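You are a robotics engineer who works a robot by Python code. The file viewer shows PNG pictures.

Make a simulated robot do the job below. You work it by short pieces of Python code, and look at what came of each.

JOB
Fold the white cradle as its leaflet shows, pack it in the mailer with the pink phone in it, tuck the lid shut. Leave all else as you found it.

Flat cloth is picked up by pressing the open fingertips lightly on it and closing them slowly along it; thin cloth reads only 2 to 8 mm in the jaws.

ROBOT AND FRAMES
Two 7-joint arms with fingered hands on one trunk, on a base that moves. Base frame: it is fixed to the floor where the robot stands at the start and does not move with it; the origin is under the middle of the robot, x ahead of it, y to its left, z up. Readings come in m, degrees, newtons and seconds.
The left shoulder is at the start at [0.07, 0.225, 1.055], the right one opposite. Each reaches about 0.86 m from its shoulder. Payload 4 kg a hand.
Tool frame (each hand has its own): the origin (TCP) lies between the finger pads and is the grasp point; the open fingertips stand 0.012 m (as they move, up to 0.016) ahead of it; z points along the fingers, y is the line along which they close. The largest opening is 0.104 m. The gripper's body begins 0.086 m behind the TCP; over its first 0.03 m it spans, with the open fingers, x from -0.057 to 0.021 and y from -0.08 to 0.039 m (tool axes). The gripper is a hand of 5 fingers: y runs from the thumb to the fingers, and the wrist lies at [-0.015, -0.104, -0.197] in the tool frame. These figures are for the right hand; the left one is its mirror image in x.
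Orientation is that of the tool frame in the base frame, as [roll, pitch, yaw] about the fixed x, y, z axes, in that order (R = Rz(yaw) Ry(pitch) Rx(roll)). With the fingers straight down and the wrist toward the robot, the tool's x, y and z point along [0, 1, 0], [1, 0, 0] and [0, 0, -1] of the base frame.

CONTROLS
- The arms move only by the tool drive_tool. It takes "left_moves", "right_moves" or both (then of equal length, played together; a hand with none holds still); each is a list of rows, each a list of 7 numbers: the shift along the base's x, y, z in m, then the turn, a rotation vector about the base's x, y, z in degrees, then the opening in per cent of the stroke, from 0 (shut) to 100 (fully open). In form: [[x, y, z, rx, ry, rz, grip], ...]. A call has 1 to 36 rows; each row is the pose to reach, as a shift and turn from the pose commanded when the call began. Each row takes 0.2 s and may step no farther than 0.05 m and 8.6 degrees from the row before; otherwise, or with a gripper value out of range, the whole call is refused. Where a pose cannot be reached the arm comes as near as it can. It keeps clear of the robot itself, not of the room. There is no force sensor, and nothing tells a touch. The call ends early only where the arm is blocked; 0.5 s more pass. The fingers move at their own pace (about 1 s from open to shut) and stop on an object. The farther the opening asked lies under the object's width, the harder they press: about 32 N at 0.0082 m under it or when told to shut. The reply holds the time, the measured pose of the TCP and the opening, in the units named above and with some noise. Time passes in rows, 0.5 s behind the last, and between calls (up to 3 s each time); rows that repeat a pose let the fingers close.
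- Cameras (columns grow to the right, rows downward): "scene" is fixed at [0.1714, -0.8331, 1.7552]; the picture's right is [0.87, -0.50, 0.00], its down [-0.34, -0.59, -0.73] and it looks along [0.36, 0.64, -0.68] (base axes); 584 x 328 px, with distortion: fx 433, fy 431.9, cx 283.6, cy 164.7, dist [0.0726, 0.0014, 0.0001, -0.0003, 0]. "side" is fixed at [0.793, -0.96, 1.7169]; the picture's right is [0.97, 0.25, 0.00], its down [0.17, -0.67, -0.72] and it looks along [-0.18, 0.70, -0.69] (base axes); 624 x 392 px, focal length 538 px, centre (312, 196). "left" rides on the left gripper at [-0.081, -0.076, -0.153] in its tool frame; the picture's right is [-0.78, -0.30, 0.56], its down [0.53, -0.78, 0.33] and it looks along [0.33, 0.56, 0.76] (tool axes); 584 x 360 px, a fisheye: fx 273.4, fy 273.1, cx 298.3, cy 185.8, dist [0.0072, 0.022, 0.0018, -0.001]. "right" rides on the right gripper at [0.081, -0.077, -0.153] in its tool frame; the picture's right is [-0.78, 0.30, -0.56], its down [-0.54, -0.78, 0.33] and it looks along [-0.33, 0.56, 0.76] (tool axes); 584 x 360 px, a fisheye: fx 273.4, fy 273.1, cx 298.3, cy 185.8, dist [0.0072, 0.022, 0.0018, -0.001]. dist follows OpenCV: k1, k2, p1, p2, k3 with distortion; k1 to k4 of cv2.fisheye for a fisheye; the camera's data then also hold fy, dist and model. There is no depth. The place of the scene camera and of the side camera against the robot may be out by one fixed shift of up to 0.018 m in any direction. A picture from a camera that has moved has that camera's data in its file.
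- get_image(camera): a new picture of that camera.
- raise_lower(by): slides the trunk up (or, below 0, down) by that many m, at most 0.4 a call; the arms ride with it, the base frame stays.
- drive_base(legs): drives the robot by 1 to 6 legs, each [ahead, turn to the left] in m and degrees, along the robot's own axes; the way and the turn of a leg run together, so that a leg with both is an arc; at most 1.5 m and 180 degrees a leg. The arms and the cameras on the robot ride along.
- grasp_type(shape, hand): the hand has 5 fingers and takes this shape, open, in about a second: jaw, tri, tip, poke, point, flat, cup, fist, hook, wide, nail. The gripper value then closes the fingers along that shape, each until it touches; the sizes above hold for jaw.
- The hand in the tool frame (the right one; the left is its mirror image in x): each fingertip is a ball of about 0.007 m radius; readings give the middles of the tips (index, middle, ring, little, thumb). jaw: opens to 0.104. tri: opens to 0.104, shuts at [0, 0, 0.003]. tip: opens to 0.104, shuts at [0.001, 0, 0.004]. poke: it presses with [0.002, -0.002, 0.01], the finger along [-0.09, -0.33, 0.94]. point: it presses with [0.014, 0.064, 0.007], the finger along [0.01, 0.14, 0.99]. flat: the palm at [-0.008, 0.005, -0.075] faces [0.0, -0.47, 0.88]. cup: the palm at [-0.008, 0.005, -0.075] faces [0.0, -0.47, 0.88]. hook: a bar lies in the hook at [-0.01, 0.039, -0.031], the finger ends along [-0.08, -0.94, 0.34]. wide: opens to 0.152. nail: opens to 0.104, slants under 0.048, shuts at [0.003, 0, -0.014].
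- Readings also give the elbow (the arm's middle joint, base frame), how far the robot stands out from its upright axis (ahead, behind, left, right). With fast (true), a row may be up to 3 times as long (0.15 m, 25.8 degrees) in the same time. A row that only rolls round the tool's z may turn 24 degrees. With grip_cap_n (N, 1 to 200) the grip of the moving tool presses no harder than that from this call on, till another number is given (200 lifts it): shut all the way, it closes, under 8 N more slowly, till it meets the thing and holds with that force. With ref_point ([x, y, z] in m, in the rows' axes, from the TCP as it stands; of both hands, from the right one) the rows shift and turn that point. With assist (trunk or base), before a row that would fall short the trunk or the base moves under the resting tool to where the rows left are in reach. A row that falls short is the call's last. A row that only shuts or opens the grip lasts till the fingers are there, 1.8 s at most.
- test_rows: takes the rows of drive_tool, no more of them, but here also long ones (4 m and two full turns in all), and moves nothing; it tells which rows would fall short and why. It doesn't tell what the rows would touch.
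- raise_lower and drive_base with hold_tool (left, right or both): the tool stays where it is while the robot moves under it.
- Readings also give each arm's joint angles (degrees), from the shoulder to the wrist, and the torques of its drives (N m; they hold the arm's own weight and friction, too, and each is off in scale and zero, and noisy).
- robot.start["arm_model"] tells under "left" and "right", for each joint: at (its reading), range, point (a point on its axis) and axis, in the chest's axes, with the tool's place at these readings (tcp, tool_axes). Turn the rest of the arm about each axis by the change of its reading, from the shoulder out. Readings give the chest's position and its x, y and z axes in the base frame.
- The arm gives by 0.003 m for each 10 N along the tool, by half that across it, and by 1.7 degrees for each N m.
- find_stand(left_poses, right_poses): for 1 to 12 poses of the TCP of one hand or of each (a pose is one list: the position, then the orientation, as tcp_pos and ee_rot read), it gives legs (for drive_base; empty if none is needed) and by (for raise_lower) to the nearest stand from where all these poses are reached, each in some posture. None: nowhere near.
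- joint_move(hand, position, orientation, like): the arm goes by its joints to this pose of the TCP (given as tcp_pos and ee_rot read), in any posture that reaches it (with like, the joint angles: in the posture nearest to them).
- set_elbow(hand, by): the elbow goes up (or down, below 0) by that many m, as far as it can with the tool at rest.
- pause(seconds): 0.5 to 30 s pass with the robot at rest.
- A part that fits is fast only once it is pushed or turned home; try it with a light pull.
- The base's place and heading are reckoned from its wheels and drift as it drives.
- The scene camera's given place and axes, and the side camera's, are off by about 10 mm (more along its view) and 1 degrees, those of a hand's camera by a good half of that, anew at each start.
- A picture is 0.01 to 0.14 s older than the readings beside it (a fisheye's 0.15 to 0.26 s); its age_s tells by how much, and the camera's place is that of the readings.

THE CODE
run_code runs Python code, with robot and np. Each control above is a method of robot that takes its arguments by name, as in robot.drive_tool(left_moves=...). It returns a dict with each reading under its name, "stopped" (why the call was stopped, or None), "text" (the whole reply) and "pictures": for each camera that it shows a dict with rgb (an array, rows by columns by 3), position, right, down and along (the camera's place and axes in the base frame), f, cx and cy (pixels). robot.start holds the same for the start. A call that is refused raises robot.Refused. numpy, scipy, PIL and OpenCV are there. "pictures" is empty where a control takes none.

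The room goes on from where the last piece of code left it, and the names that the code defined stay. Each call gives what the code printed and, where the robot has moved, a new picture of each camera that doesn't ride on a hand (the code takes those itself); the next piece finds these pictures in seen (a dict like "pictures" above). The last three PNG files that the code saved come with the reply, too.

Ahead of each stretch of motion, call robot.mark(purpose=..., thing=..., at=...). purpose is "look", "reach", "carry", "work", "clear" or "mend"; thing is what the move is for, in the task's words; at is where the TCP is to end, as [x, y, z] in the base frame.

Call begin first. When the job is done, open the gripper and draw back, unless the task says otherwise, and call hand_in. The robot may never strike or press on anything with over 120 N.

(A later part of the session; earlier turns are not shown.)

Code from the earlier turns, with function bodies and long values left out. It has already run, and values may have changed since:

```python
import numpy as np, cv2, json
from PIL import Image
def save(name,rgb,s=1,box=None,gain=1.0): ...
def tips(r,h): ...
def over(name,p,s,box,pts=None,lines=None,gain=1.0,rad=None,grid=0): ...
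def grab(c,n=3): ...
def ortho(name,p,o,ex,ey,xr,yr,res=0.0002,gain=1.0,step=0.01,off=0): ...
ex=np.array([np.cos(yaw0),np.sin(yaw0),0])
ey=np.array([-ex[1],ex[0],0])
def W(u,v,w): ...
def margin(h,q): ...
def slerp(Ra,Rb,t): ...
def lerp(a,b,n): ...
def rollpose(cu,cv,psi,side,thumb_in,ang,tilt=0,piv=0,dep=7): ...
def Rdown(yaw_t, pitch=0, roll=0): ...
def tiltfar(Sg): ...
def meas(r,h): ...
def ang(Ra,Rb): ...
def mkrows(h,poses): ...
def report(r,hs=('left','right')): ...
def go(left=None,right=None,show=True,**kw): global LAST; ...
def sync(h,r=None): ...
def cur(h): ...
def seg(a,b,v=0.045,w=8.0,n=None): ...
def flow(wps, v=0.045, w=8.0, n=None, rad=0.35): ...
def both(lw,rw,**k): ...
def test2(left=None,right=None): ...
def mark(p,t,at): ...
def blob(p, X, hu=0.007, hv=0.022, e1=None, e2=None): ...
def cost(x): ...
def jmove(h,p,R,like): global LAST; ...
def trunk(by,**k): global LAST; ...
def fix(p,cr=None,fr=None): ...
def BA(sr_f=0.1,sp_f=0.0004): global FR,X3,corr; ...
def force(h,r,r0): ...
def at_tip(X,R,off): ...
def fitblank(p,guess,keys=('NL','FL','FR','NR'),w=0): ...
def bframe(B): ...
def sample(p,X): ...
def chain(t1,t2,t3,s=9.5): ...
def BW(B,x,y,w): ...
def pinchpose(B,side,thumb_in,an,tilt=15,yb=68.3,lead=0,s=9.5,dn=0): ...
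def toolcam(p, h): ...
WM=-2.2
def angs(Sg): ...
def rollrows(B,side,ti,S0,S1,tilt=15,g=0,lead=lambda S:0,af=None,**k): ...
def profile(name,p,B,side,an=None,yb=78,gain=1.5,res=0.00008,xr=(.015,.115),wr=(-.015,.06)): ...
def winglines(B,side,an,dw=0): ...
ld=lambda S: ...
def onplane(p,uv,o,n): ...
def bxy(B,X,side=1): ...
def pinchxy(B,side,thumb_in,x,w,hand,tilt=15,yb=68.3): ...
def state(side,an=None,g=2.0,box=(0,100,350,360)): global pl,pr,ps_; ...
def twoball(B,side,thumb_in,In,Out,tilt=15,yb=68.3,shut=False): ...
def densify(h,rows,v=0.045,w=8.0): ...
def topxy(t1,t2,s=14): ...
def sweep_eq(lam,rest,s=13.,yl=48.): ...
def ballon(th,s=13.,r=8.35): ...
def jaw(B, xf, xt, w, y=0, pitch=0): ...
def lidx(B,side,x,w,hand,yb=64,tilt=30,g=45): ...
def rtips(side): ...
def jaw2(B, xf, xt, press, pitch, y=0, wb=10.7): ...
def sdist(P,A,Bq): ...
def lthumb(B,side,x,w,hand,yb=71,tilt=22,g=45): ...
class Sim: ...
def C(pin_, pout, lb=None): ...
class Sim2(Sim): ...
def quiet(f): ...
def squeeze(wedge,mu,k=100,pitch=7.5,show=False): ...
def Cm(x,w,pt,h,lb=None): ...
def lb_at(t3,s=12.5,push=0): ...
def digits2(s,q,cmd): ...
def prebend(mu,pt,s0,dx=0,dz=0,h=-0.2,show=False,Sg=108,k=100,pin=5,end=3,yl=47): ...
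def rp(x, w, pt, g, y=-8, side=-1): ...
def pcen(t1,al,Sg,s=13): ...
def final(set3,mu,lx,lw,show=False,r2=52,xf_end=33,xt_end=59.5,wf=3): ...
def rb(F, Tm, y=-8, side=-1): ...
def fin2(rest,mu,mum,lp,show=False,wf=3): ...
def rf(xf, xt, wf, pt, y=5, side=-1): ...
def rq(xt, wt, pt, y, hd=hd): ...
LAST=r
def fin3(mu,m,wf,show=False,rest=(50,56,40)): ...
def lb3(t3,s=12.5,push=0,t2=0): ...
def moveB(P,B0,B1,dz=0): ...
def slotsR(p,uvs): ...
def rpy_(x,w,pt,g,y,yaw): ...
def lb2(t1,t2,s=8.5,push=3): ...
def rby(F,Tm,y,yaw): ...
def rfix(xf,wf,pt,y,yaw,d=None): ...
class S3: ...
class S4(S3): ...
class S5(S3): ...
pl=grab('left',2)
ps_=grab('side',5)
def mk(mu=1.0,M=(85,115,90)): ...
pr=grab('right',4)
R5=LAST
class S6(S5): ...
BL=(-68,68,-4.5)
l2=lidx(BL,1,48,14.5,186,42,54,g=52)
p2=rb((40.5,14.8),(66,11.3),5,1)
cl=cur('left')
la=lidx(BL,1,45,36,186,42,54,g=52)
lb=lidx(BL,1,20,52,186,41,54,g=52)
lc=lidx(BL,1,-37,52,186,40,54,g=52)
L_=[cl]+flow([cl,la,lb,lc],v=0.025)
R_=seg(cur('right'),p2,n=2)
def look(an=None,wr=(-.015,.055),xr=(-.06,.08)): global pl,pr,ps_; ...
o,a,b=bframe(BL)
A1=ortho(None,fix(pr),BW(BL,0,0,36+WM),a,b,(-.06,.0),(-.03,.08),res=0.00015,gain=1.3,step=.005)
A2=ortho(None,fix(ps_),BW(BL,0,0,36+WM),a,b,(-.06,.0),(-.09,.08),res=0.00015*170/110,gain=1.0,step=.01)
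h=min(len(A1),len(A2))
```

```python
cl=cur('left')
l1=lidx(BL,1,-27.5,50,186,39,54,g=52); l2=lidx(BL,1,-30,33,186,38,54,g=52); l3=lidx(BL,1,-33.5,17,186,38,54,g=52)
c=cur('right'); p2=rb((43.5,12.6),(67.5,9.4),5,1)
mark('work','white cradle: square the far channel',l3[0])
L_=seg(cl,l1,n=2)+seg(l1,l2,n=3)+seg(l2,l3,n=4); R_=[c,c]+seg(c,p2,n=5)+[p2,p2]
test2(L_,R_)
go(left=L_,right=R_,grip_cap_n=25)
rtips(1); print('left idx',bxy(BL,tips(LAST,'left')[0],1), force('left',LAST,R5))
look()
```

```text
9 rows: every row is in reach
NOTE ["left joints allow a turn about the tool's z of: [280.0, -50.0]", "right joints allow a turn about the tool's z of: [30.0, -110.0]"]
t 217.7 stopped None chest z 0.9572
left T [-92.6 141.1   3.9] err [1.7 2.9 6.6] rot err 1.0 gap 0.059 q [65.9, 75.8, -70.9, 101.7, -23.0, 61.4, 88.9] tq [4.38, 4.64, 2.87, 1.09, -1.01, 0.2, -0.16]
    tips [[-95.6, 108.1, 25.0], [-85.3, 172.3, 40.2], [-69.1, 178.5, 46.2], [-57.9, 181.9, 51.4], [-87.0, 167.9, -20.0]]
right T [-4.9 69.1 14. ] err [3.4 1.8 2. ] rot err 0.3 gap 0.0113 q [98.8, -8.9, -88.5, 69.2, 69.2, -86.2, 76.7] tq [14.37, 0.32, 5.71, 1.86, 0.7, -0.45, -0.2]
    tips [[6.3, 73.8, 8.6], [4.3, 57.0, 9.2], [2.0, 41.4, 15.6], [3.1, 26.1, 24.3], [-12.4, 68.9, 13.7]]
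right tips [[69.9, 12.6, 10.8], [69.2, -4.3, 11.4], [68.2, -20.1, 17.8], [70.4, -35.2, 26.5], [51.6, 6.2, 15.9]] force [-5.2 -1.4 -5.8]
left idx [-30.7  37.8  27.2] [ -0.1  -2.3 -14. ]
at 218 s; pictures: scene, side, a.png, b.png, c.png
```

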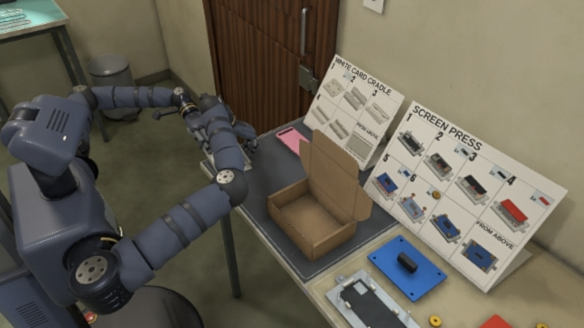

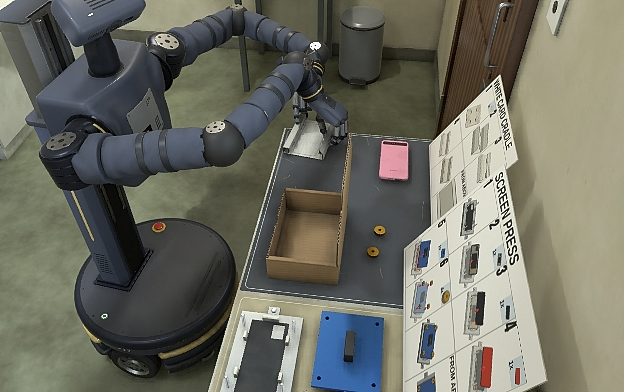

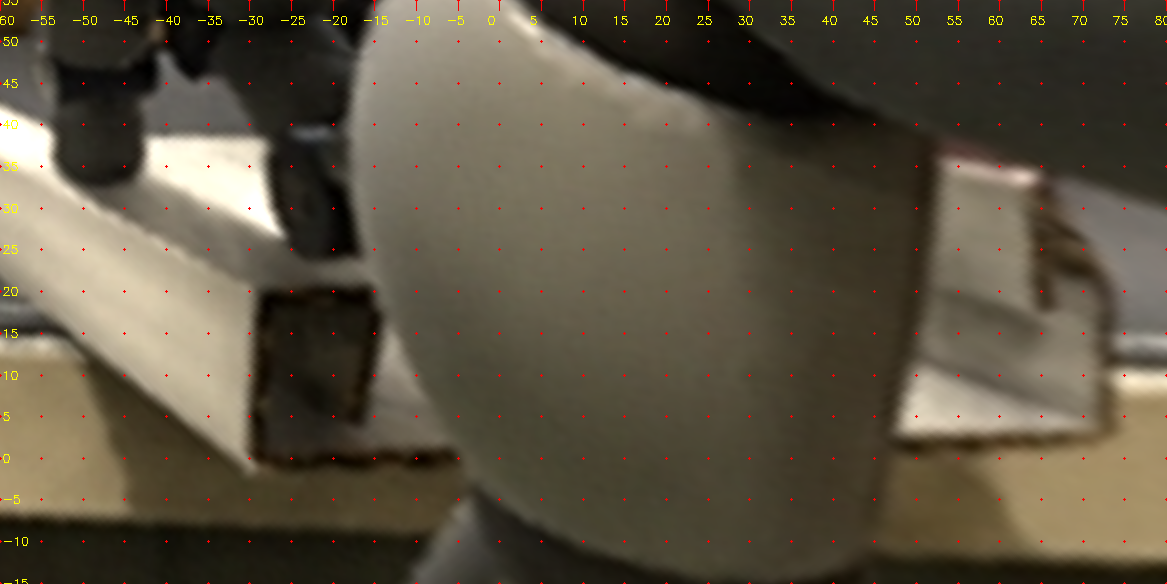

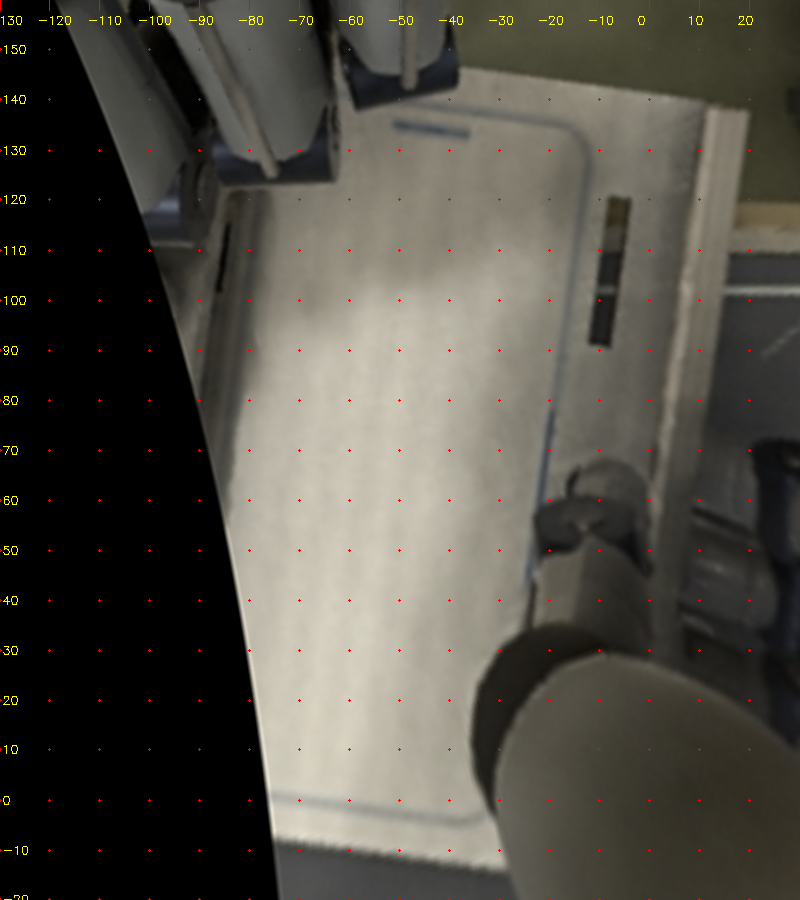

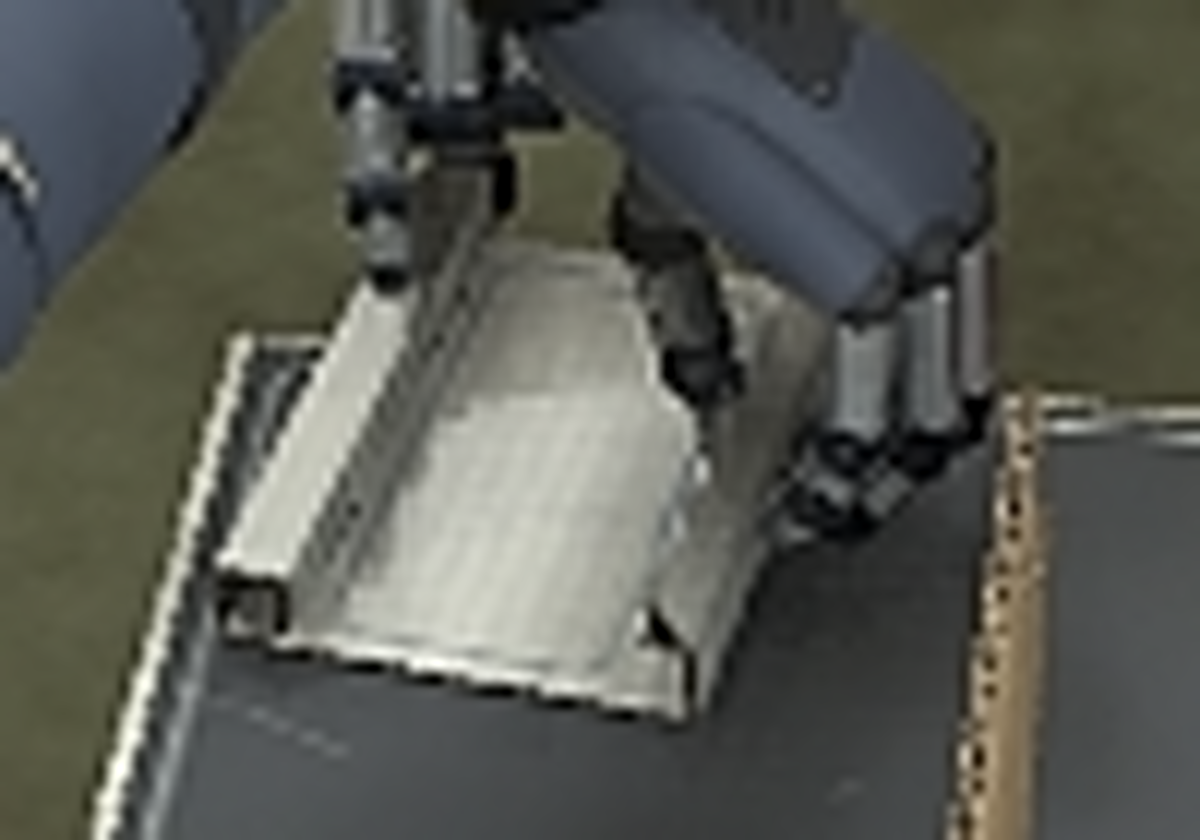

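```python
BR=(-51.4,69.5,-7); BL=(-55,70.5,-7); BF=(-54,69.5,-7); B=BF
rtips(1)
c=cur('right'); print('cmd',bxy(BF,c[0],1),c[2])
p1=rb((30.5,12.5),(61.5,10),3,1); p2=rb((30.5,5.8),(61.5,8.2),3,1)
mark('mend','white cradle: pin the floor beside the far slots',p2[0])
R_=seg(c,p1,n=3)+seg(p1,p2,n=2)
test2(None,R_)
go(right=R_,grip_cap_n=20)
rtips(1); print('left idx',bxy(BL,tips(LAST,'left')[0],1), force('left',LAST,R5))
look(xr=(-.06,.08))
```

```text
right tips [[59.3, 11.6, 10.8], [59.3, -5.3, 11.4], [59.0, -21.1, 17.8], [61.9, -36.1, 26.5], [41.3, 4.4, 15.9]] force [-5.2 -1.4 -5.8]
cmd [45.7  3.4 14.2] 8.85807069295624
5 rows: every row is in reach
NOTE ["right joints allow a turn about the tool's z of: [30.0, -130.0]"]
t 219.2 stopped None chest z 0.9564
right T [-8.7 69.3 11.7] err [-0.5  2.4  3.7] rot err 0.5 gap 0.019 q [99.9, -7.7, -92.6, 79.3, 59.0, -86.3, 89.2] tq [12.68, 3.27, 4.46, -0.57, -0.42, -0.17, -0.15]
    tips [[6.9, 73.6, 8.6], [4.9, 57.2, 9.2], [1.9, 39.4, 13.6], [-2.2, 26.0, 23.6], [-21.7, 70.0, 9.6]]
right tips [[59.9, 11.4, 10.8], [60.0, -5.1, 11.4], [59.2, -23.1, 15.8], [56.7, -36.9, 25.8], [32.0, 4.4, 11.8]] force [ 4.1 -1.8 -9.6]
left idx [-45.6  32.8  26.4] [ -3.3   1.8 -16.9]
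at 219 s; pictures: scene, side, a.png, b.png, c.png
```

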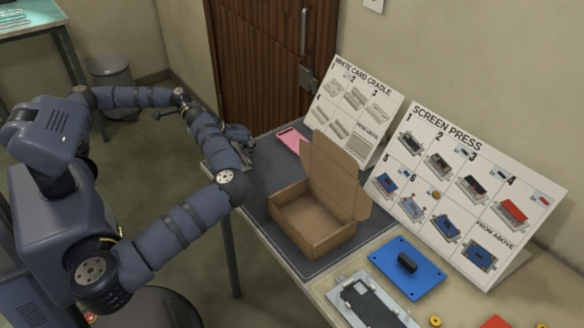

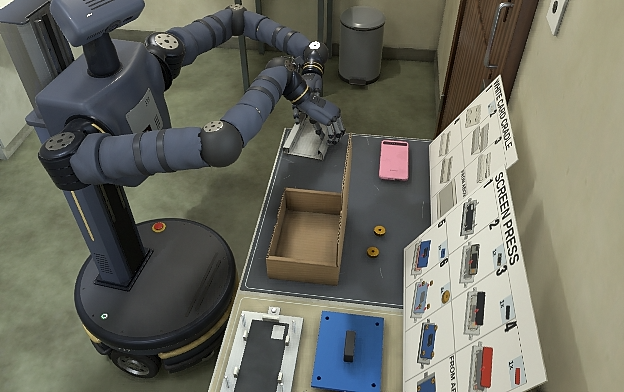

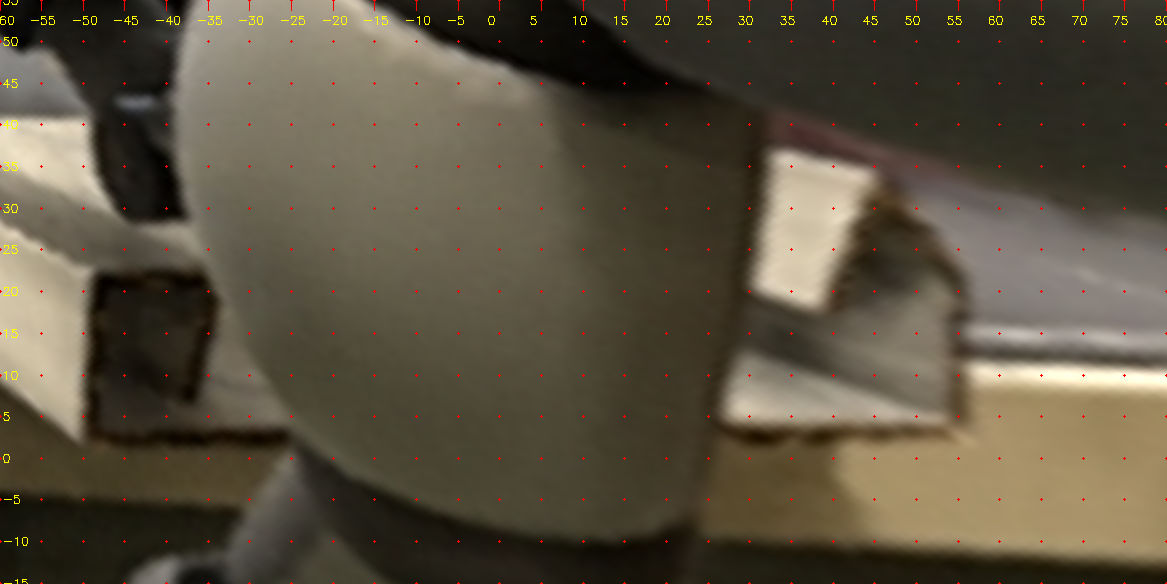

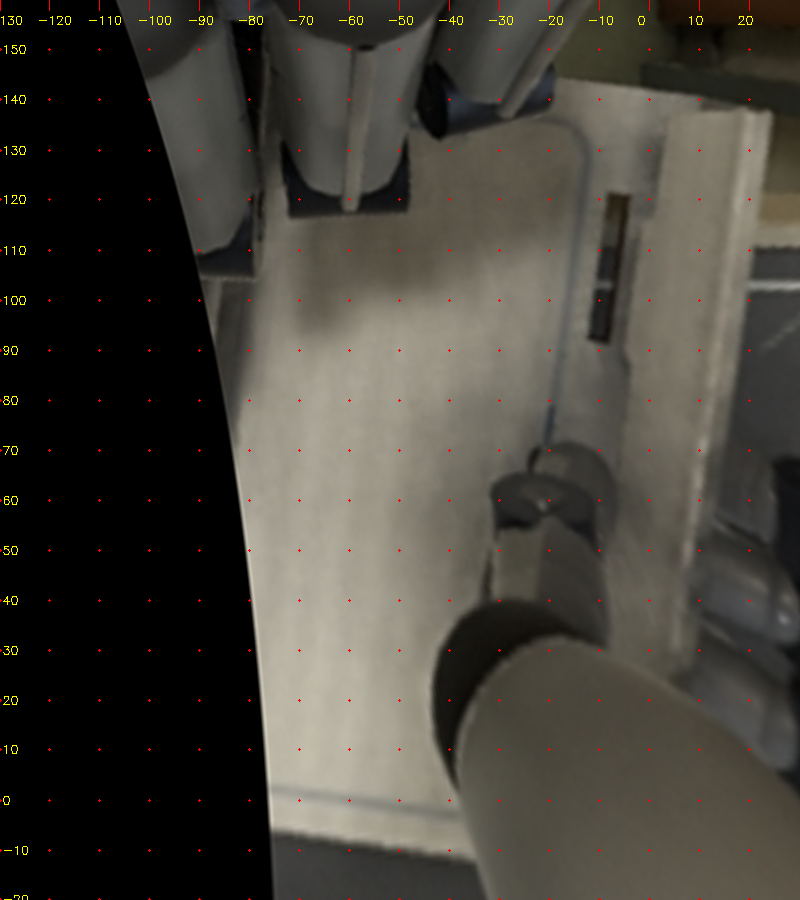

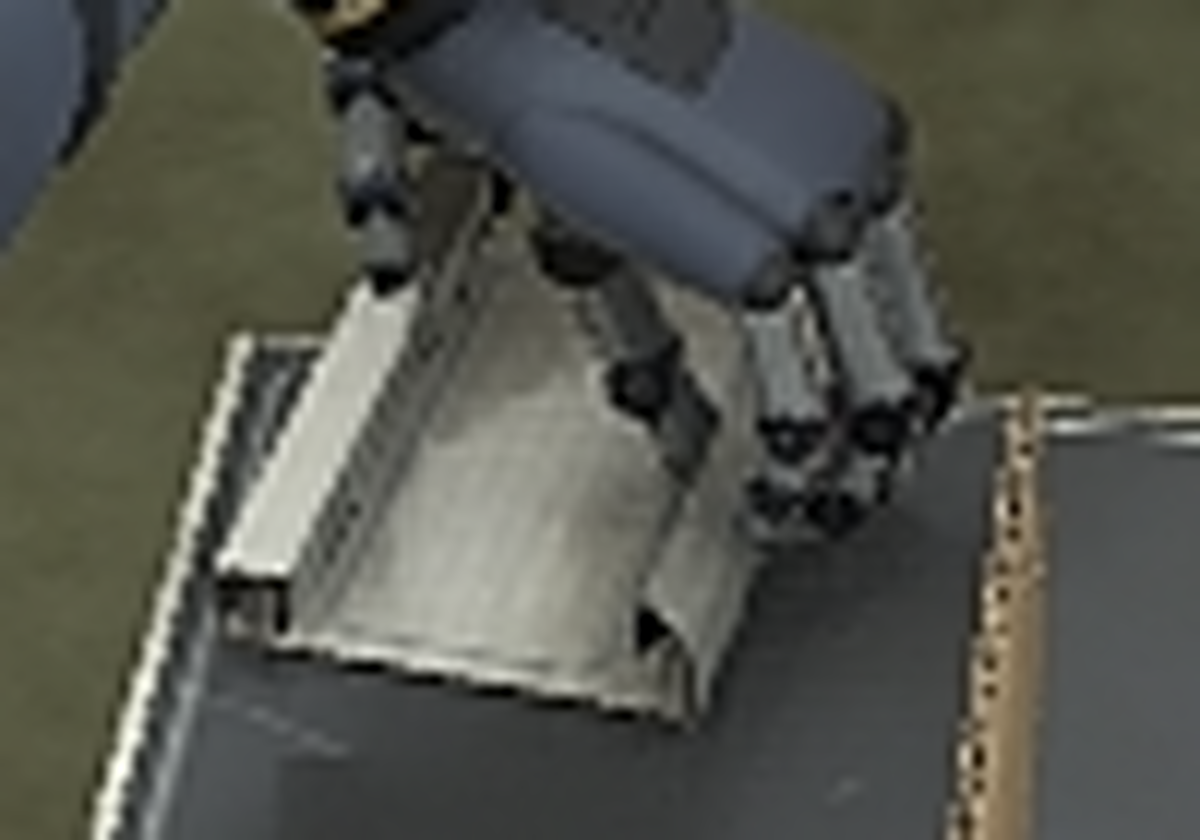

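```python
cl=cur('left')
la=lidx(BL,1,-44,38,186,35,54,g=52); lb=lidx(BL,1,25,54,186,37,54,g=52); lc=lidx(BL,1,45,50,186,37,54,g=52); ld=lidx(BL,1,45,40,186,37,54,g=52)
mark('reach','white cradle: far ridge',ld[0])
L_=flow([cl,la,lb,lc,ld],v=0.02)
print(len(L_)); test2(L_,None)
go(left=L_)
rtips(1); print('left idx',bxy(BL,tips(LAST,'left')[0],1), force('left',LAST,R5))
look(xr=(-.06,.08))
over('c.png',fix(pl),8,(230,160,360,280),[tips(LAST,'left')[0],tips(LAST,'right')[4]],lines=winglines(BL,1,(90,40,120)),gain=1.8)
```

```text
8
8 rows: every row is in reach
NOTE ["left joints allow a turn about the tool's z of: [290.0, -60.0]"]
t 221.3 stopped None chest z 0.9567
left T [ -1.  131.5  20.2] err [-0.6  0.3 -0.1] rot err 0.2 gap 0.0532 q [74.7, 58.6, -72.6, 76.8, -26.9, 73.7, 91.4] tq [12.85, 3.66, 6.95, 0.74, 1.05, -0.09, -0.02]
    tips [[-5.8, 102.1, 37.1], [7.9, 161.7, 56.9], [24.3, 167.1, 63.0], [35.8, 169.8, 68.2], [4.6, 158.5, -1.8]]
right tips [[60.8, 9.2, 11.9], [61.4, -7.5, 12.0], [61.8, -24.8, 16.4], [57.0, -39.4, 27.4], [35.7, 3.2, 12.5]] force [  3.1  -0.9 -10.7]
left idx [44.9 37.4 39.3] [ 0.9 -1.1 -1.1]
at 221 s; pictures: scene, side, a.png, b.png, c.png
```

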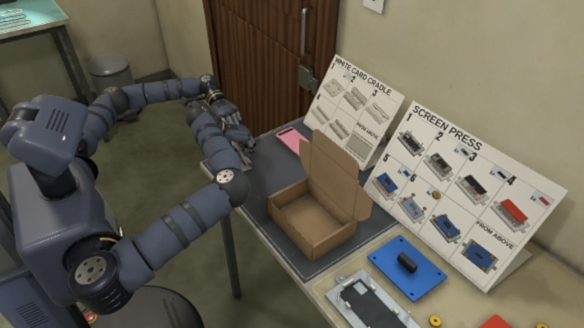

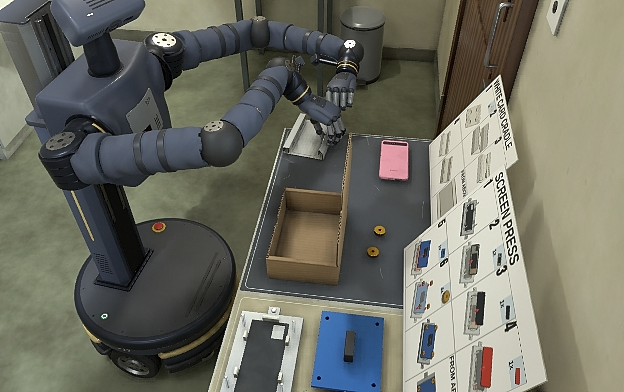

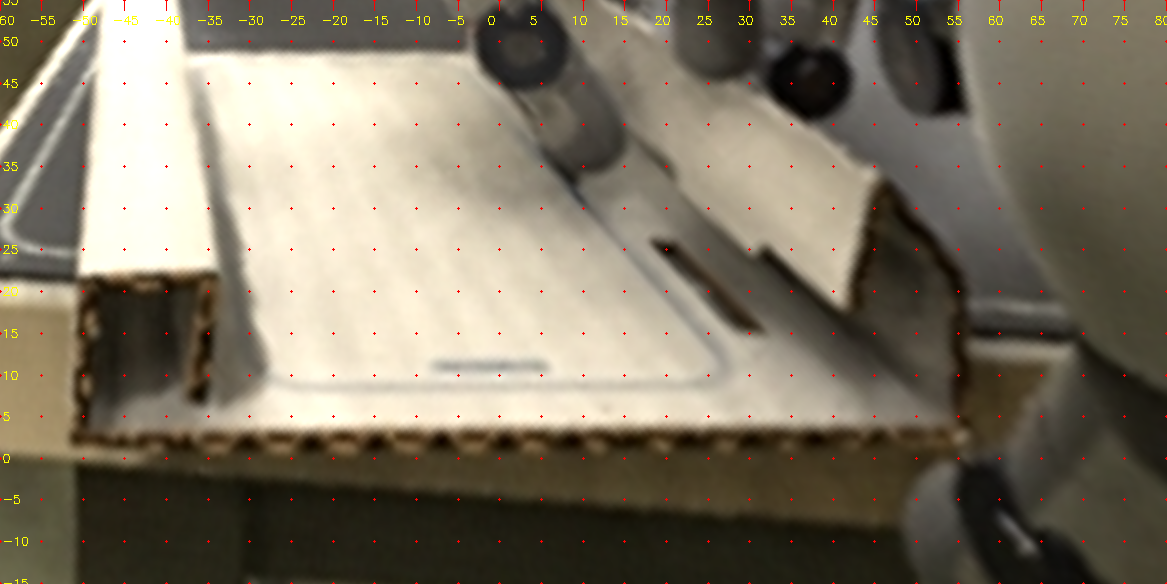

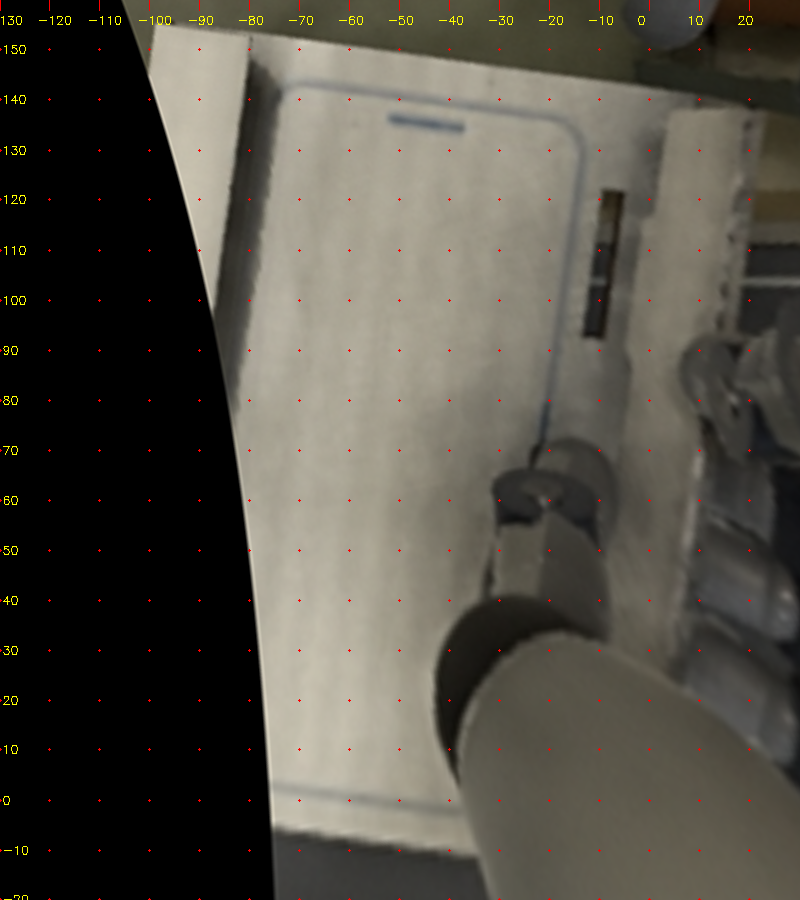

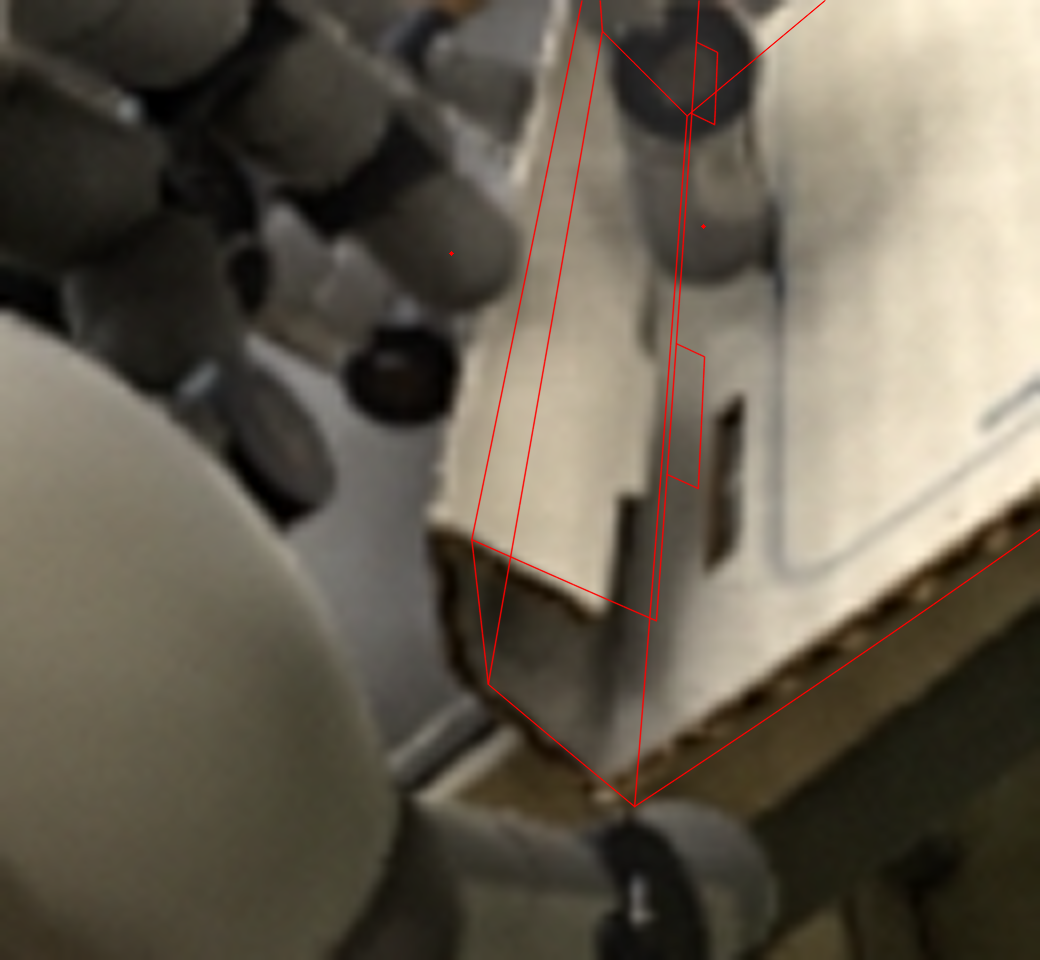

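```python
BL=(-51.8,71.5,-7.2); BF=(-53,71,-7.2); BR=(-52.5,71,-7.3); B=BF
cl=cur('left'); c=cur('right')
l1=lidx(BL,1,45.7,40.3,186,37,54,g=52); l2=lidx(BL,1,44.5,35,186,37,54,g=52); l3=lidx(BL,1,42.5,29,186,37,54,g=52)
p1=rb((28.5,10.5),(61.3,8.5),2,1)
mark('work','white cradle: fold the far top down',l3[0])
L_=[l1]+seg(l1,l2,n=2)+seg(l2,l3,n=3); R_=[c,c,c]+seg(c,p1,n=3)
test2(L_,R_)
go(left=L_,right=R_,grip_cap_n=20)
def rep():
    rtips(1); print('left idx',bxy(BL,tips(LAST,'left')[0],1), force('left',LAST,R5))
rep(); look(xr=(-.06,.08))
over('c.png',fix(pl),8,(230,160,360,280),[tips(LAST,'left')[0],tips(LAST,'right')[4]],gain=1.8)
```

```text
6 rows: every row is in reach
NOTE ["left joints allow a turn about the tool's z of: [280.0, -60.0]", "right joints allow a turn about the tool's z of: [30.0, -120.0]"]
t 223.7 stopped None chest z 0.9566
left T [  1.1 131.3  13.4] err [ 0.6 -1.   4.1] rot err 1.0 gap 0.0566 q [73.7, 58.3, -72.3, 75.9, -26.2, 74.0, 90.1] tq [9.47, 4.17, 3.6, 0.47, -0.96, -0.24, -0.07]
    tips [[-4.2, 100.2, 31.5], [9.9, 162.1, 49.7], [26.3, 167.5, 55.7], [37.8, 170.3, 60.9], [7.3, 158.0, -9.7]]
right T [-9.4 67.3 11.4] err [-1.4 -0.1  0.9] rot err 0.4 gap 0.0172 q [99.6, -8.4, -90.6, 73.4, 66.4, -86.3, 83.2] tq [16.48, 3.09, 5.94, -0.51, -0.66, -0.58, -0.18]
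    tips [[7.3, 70.6, 6.7], [4.4, 54.1, 6.2], [2.9, 37.9, 9.8], [-2.2, 24.3, 22.9], [-22.8, 68.0, 10.0]]
right tips [[59.9, 7.2, 8.9], [59.1, -9.5, 8.4], [59.6, -25.8, 12.0], [56.2, -40.0, 25.1], [30.3, 0.9, 12.2]] force [ 0.2 -3.8 -2.7]
left idx [43.6 34.4 33.7] [  2.1  -0.8 -10.1]
at 224 s; pictures: scene, side, a.png, b.png, c.png
```

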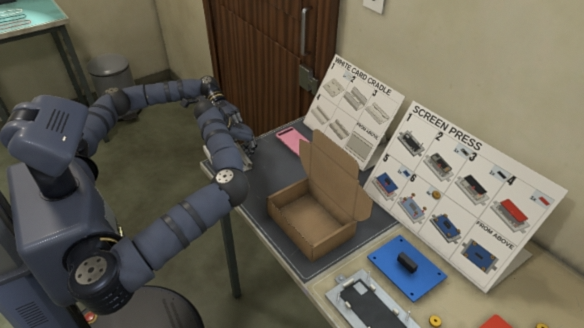

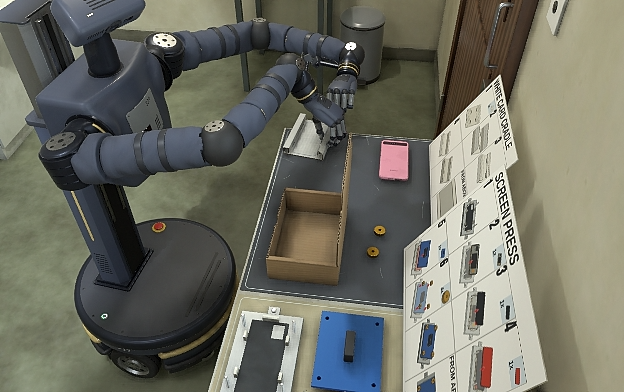

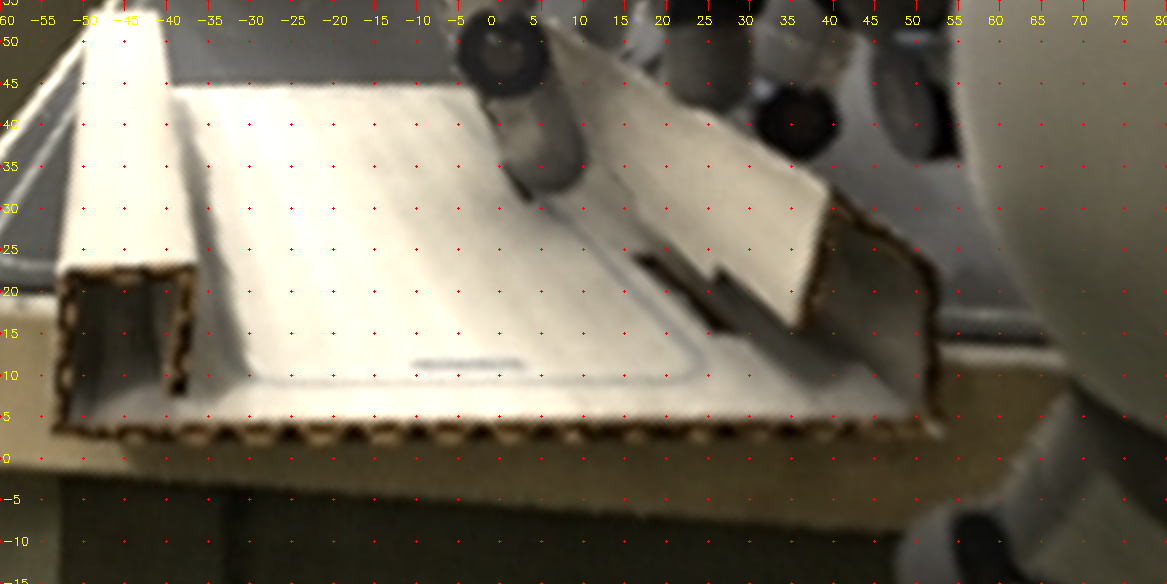

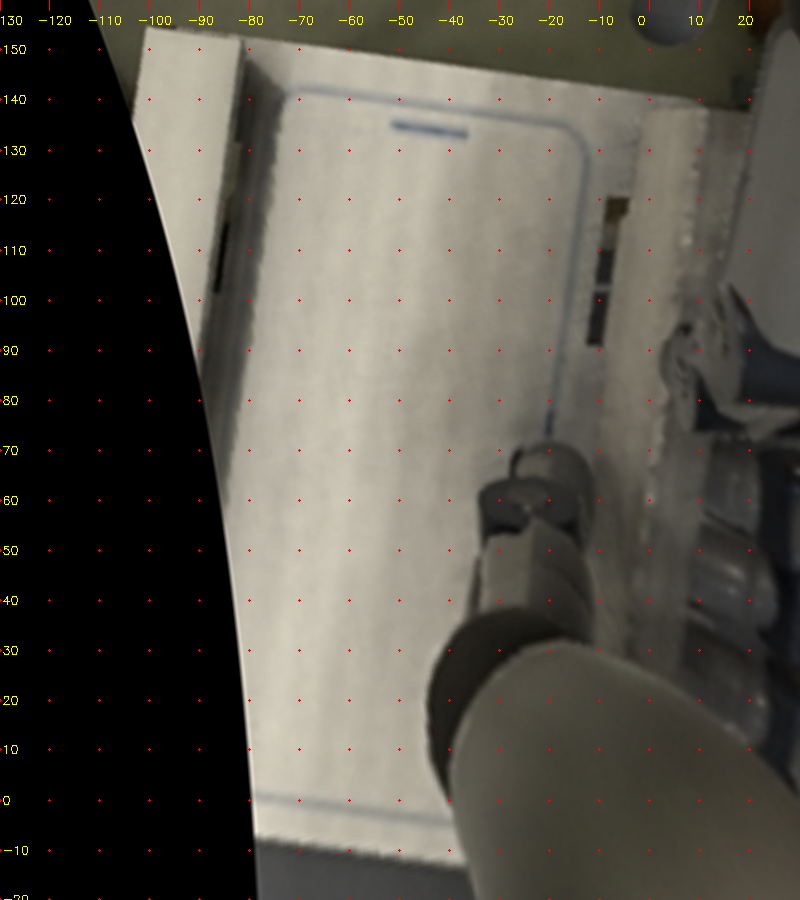

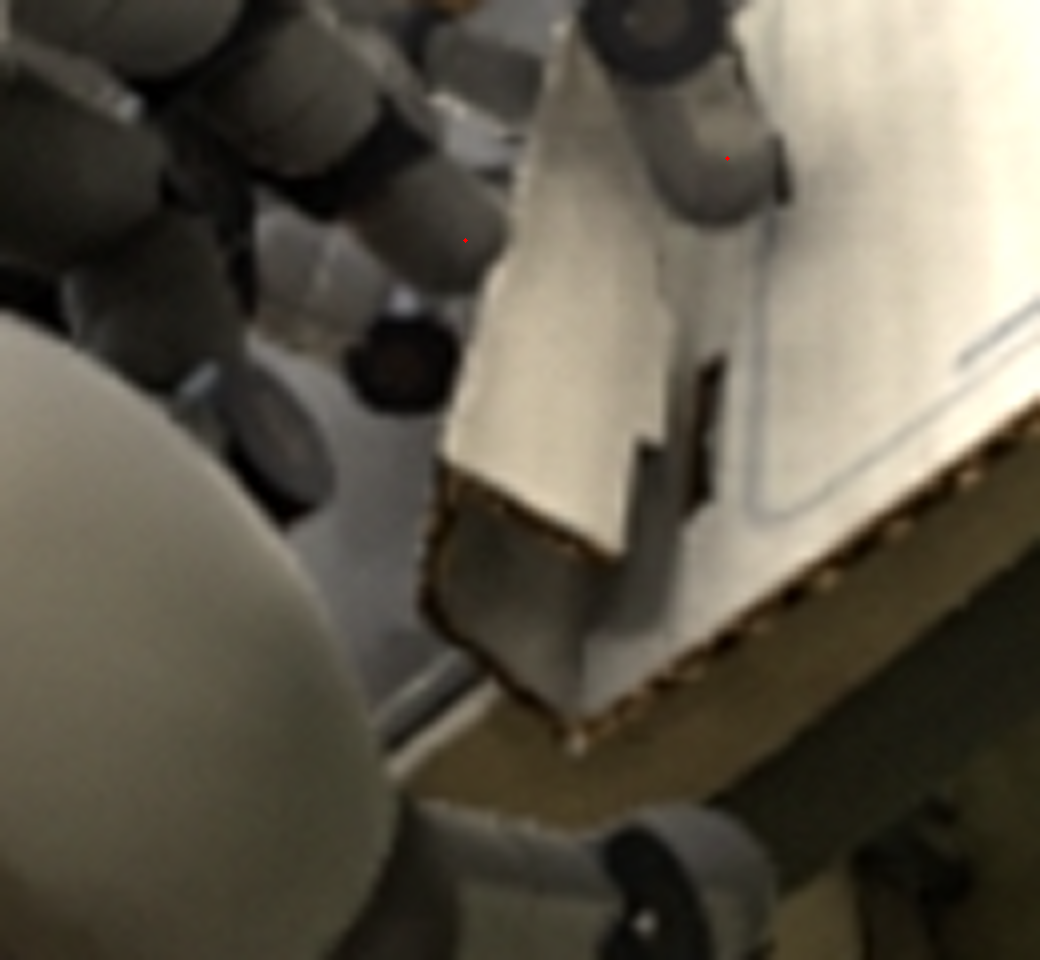

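```python
cl=cur('left'); c=cur('right')
l3=lidx(BL,1,41.3,21,186,37,54,g=52)
mark('work','white cradle: fold the far top down',l3[0])
L_=seg(cl,l3,n=4)
go(left=L_)
rep(); look(xr=(-.06,.08))
over('c.png',fix(pl),8,(230,160,360,280),[tips(LAST,'left')[0],tips(LAST,'right')[4]],gain=1.8)
```

```text
NOTE ["left joints allow a turn about the tool's z of: [280.0, -60.0]"]
t 225.1 stopped None chest z 0.9566
left T [  1.9 132.7   9.1] err [2.5 0.3 7.8] rot err 1.4 gap 0.0575 q [72.8, 58.5, -72.2, 76.0, -25.9, 73.6, 89.2] tq [6.65, 3.54, 1.72, 0.64, -1.7, 0.35, -0.2]
    tips [[-3.6, 102.7, 27.4], [10.5, 163.8, 45.2], [26.9, 169.3, 51.2], [38.3, 172.2, 56.4], [8.0, 159.3, -14.2]]
right tips [[59.0, 8.0, 6.2], [60.0, -10.1, 6.5], [60.5, -26.4, 10.2], [56.9, -40.5, 23.3], [32.3, 1.8, 10.9]] force [ 0.2 -2.4 -1.8]
left idx [43.9 37.  29.6] [  0.1  -1.2 -14.7]
at 226 s; pictures: scene, side, a.png, b.png, c.png
```

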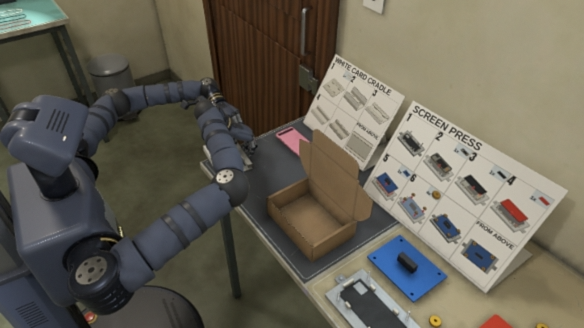

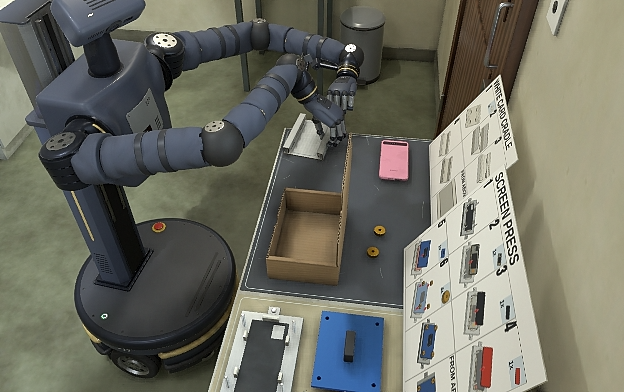

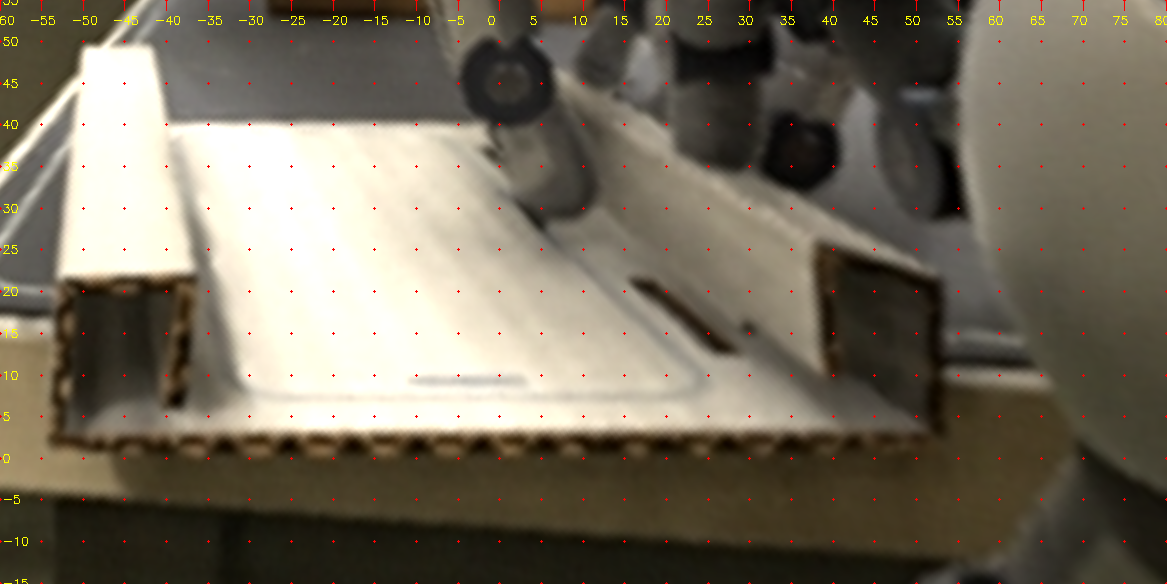

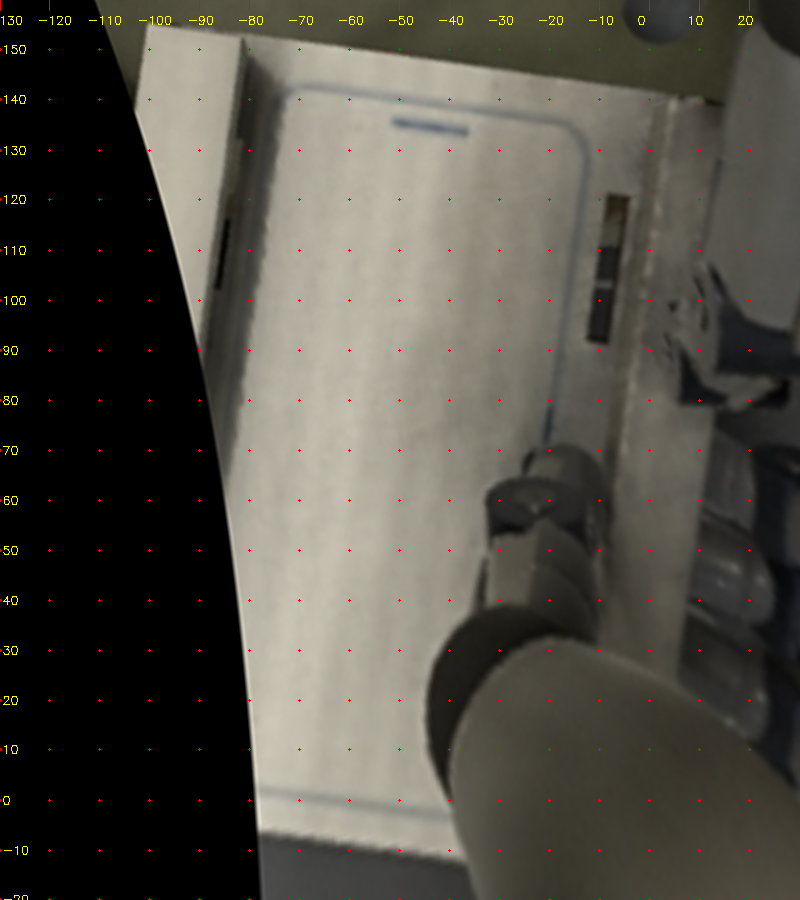

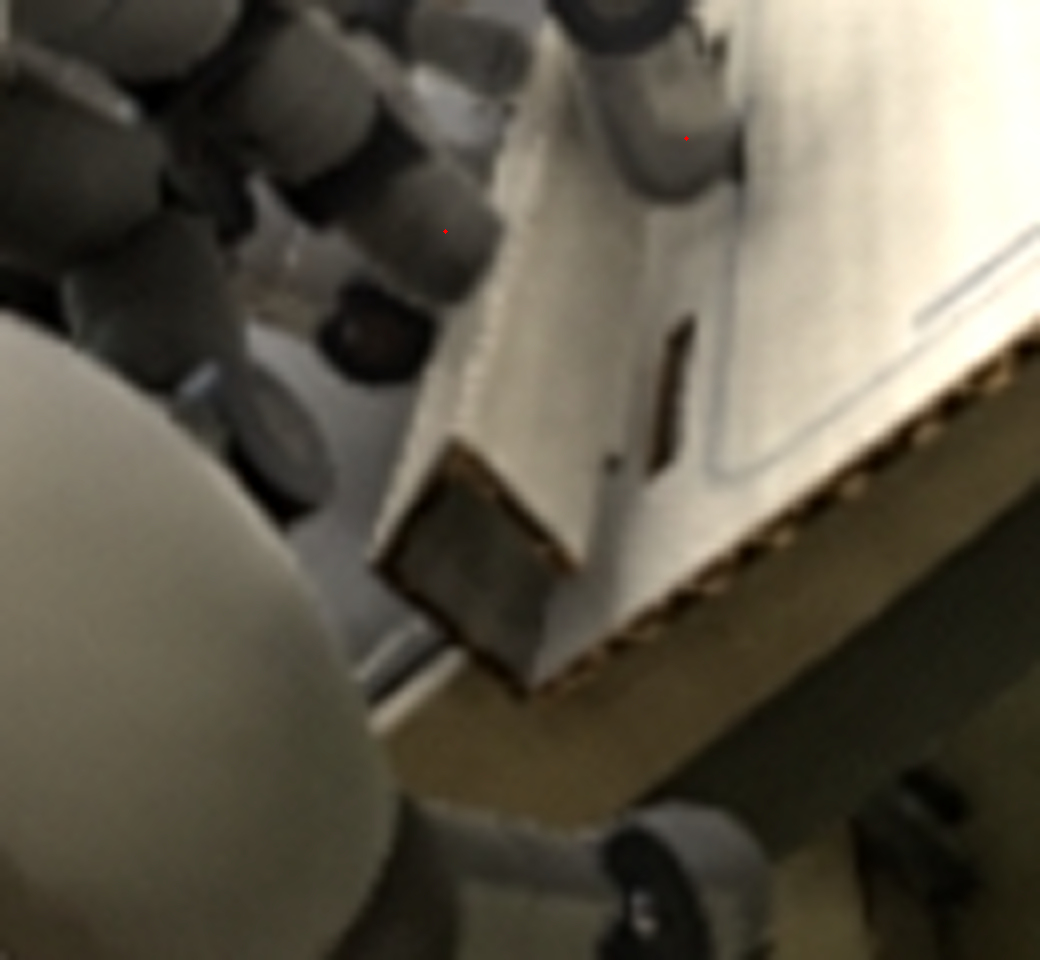

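```python
cl=cur('left'); c=cur('right')
l3=lidx(BL,1,42.3,23.5,186,37,54,g=52)
p0=rb((27.3,12),(64.0,10),2,1); p1=rb((29.3,12),(66.0,10),2,1); p1=(p1[0],p1[1],p0[2])
print(c[2],p0[2])
mark('work','white cradle: far tabs over their slots',p1[0])
go(left=[l3,l3],right=[p0,p1])
rep(); look(xr=(-.06,.08))
over('c.png',fix(pl),8,(230,160,360,280),[tips(LAST,'left')[0],tips(LAST,'right')[4]],gain=1.8)
```

```text
17.173960613139805 20.917745684830077
NOTE ["left joints allow a turn about the tool's z of: [280.0, -60.0]", "right joints allow a turn about the tool's z of: [30.0, -120.0]"]
t 227.0 stopped None chest z 0.9566
left T [  1.4 129.7  10.8] err [ 1.  -2.7  7. ] rot err 1.2 gap 0.0541 q [73.1, 58.3, -72.2, 75.9, -26.1, 73.7, 89.4] tq [7.83, 5.53, 2.61, -0.2, -1.43, 0.73, -0.16]
    tips [[-3.5, 100.8, 27.0], [10.0, 160.5, 47.0], [26.4, 166.0, 53.1], [37.8, 168.8, 58.3], [7.6, 156.3, -12.4]]
right T [-6.9 67.1 11.3] err [-1.6  0.1 -0.7] rot err 0.4 gap 0.0203 q [99.6, -8.7, -90.6, 72.4, 66.4, -86.2, 82.7] tq [18.15, 3.79, 6.95, -0.62, -1.4, 0.13, 0.01]
    tips [[8.8, 70.6, 7.3], [8.9, 53.9, 6.0], [6.8, 37.6, 10.7], [2.1, 23.6, 22.3], [-20.6, 68.4, 10.7]]
right tips [[61.4, 7.4, 9.5], [63.6, -9.2, 8.2], [63.5, -25.6, 12.9], [60.6, -40.1, 24.5], [32.4, 1.5, 12.9]] force [ 3.3 -1.5 -0.1]
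left idx [44.2 35.1 29.2] [ -0.9   3.1 -11.8]
at 227 s; pictures: scene, side, a.png, b.png, c.png
```

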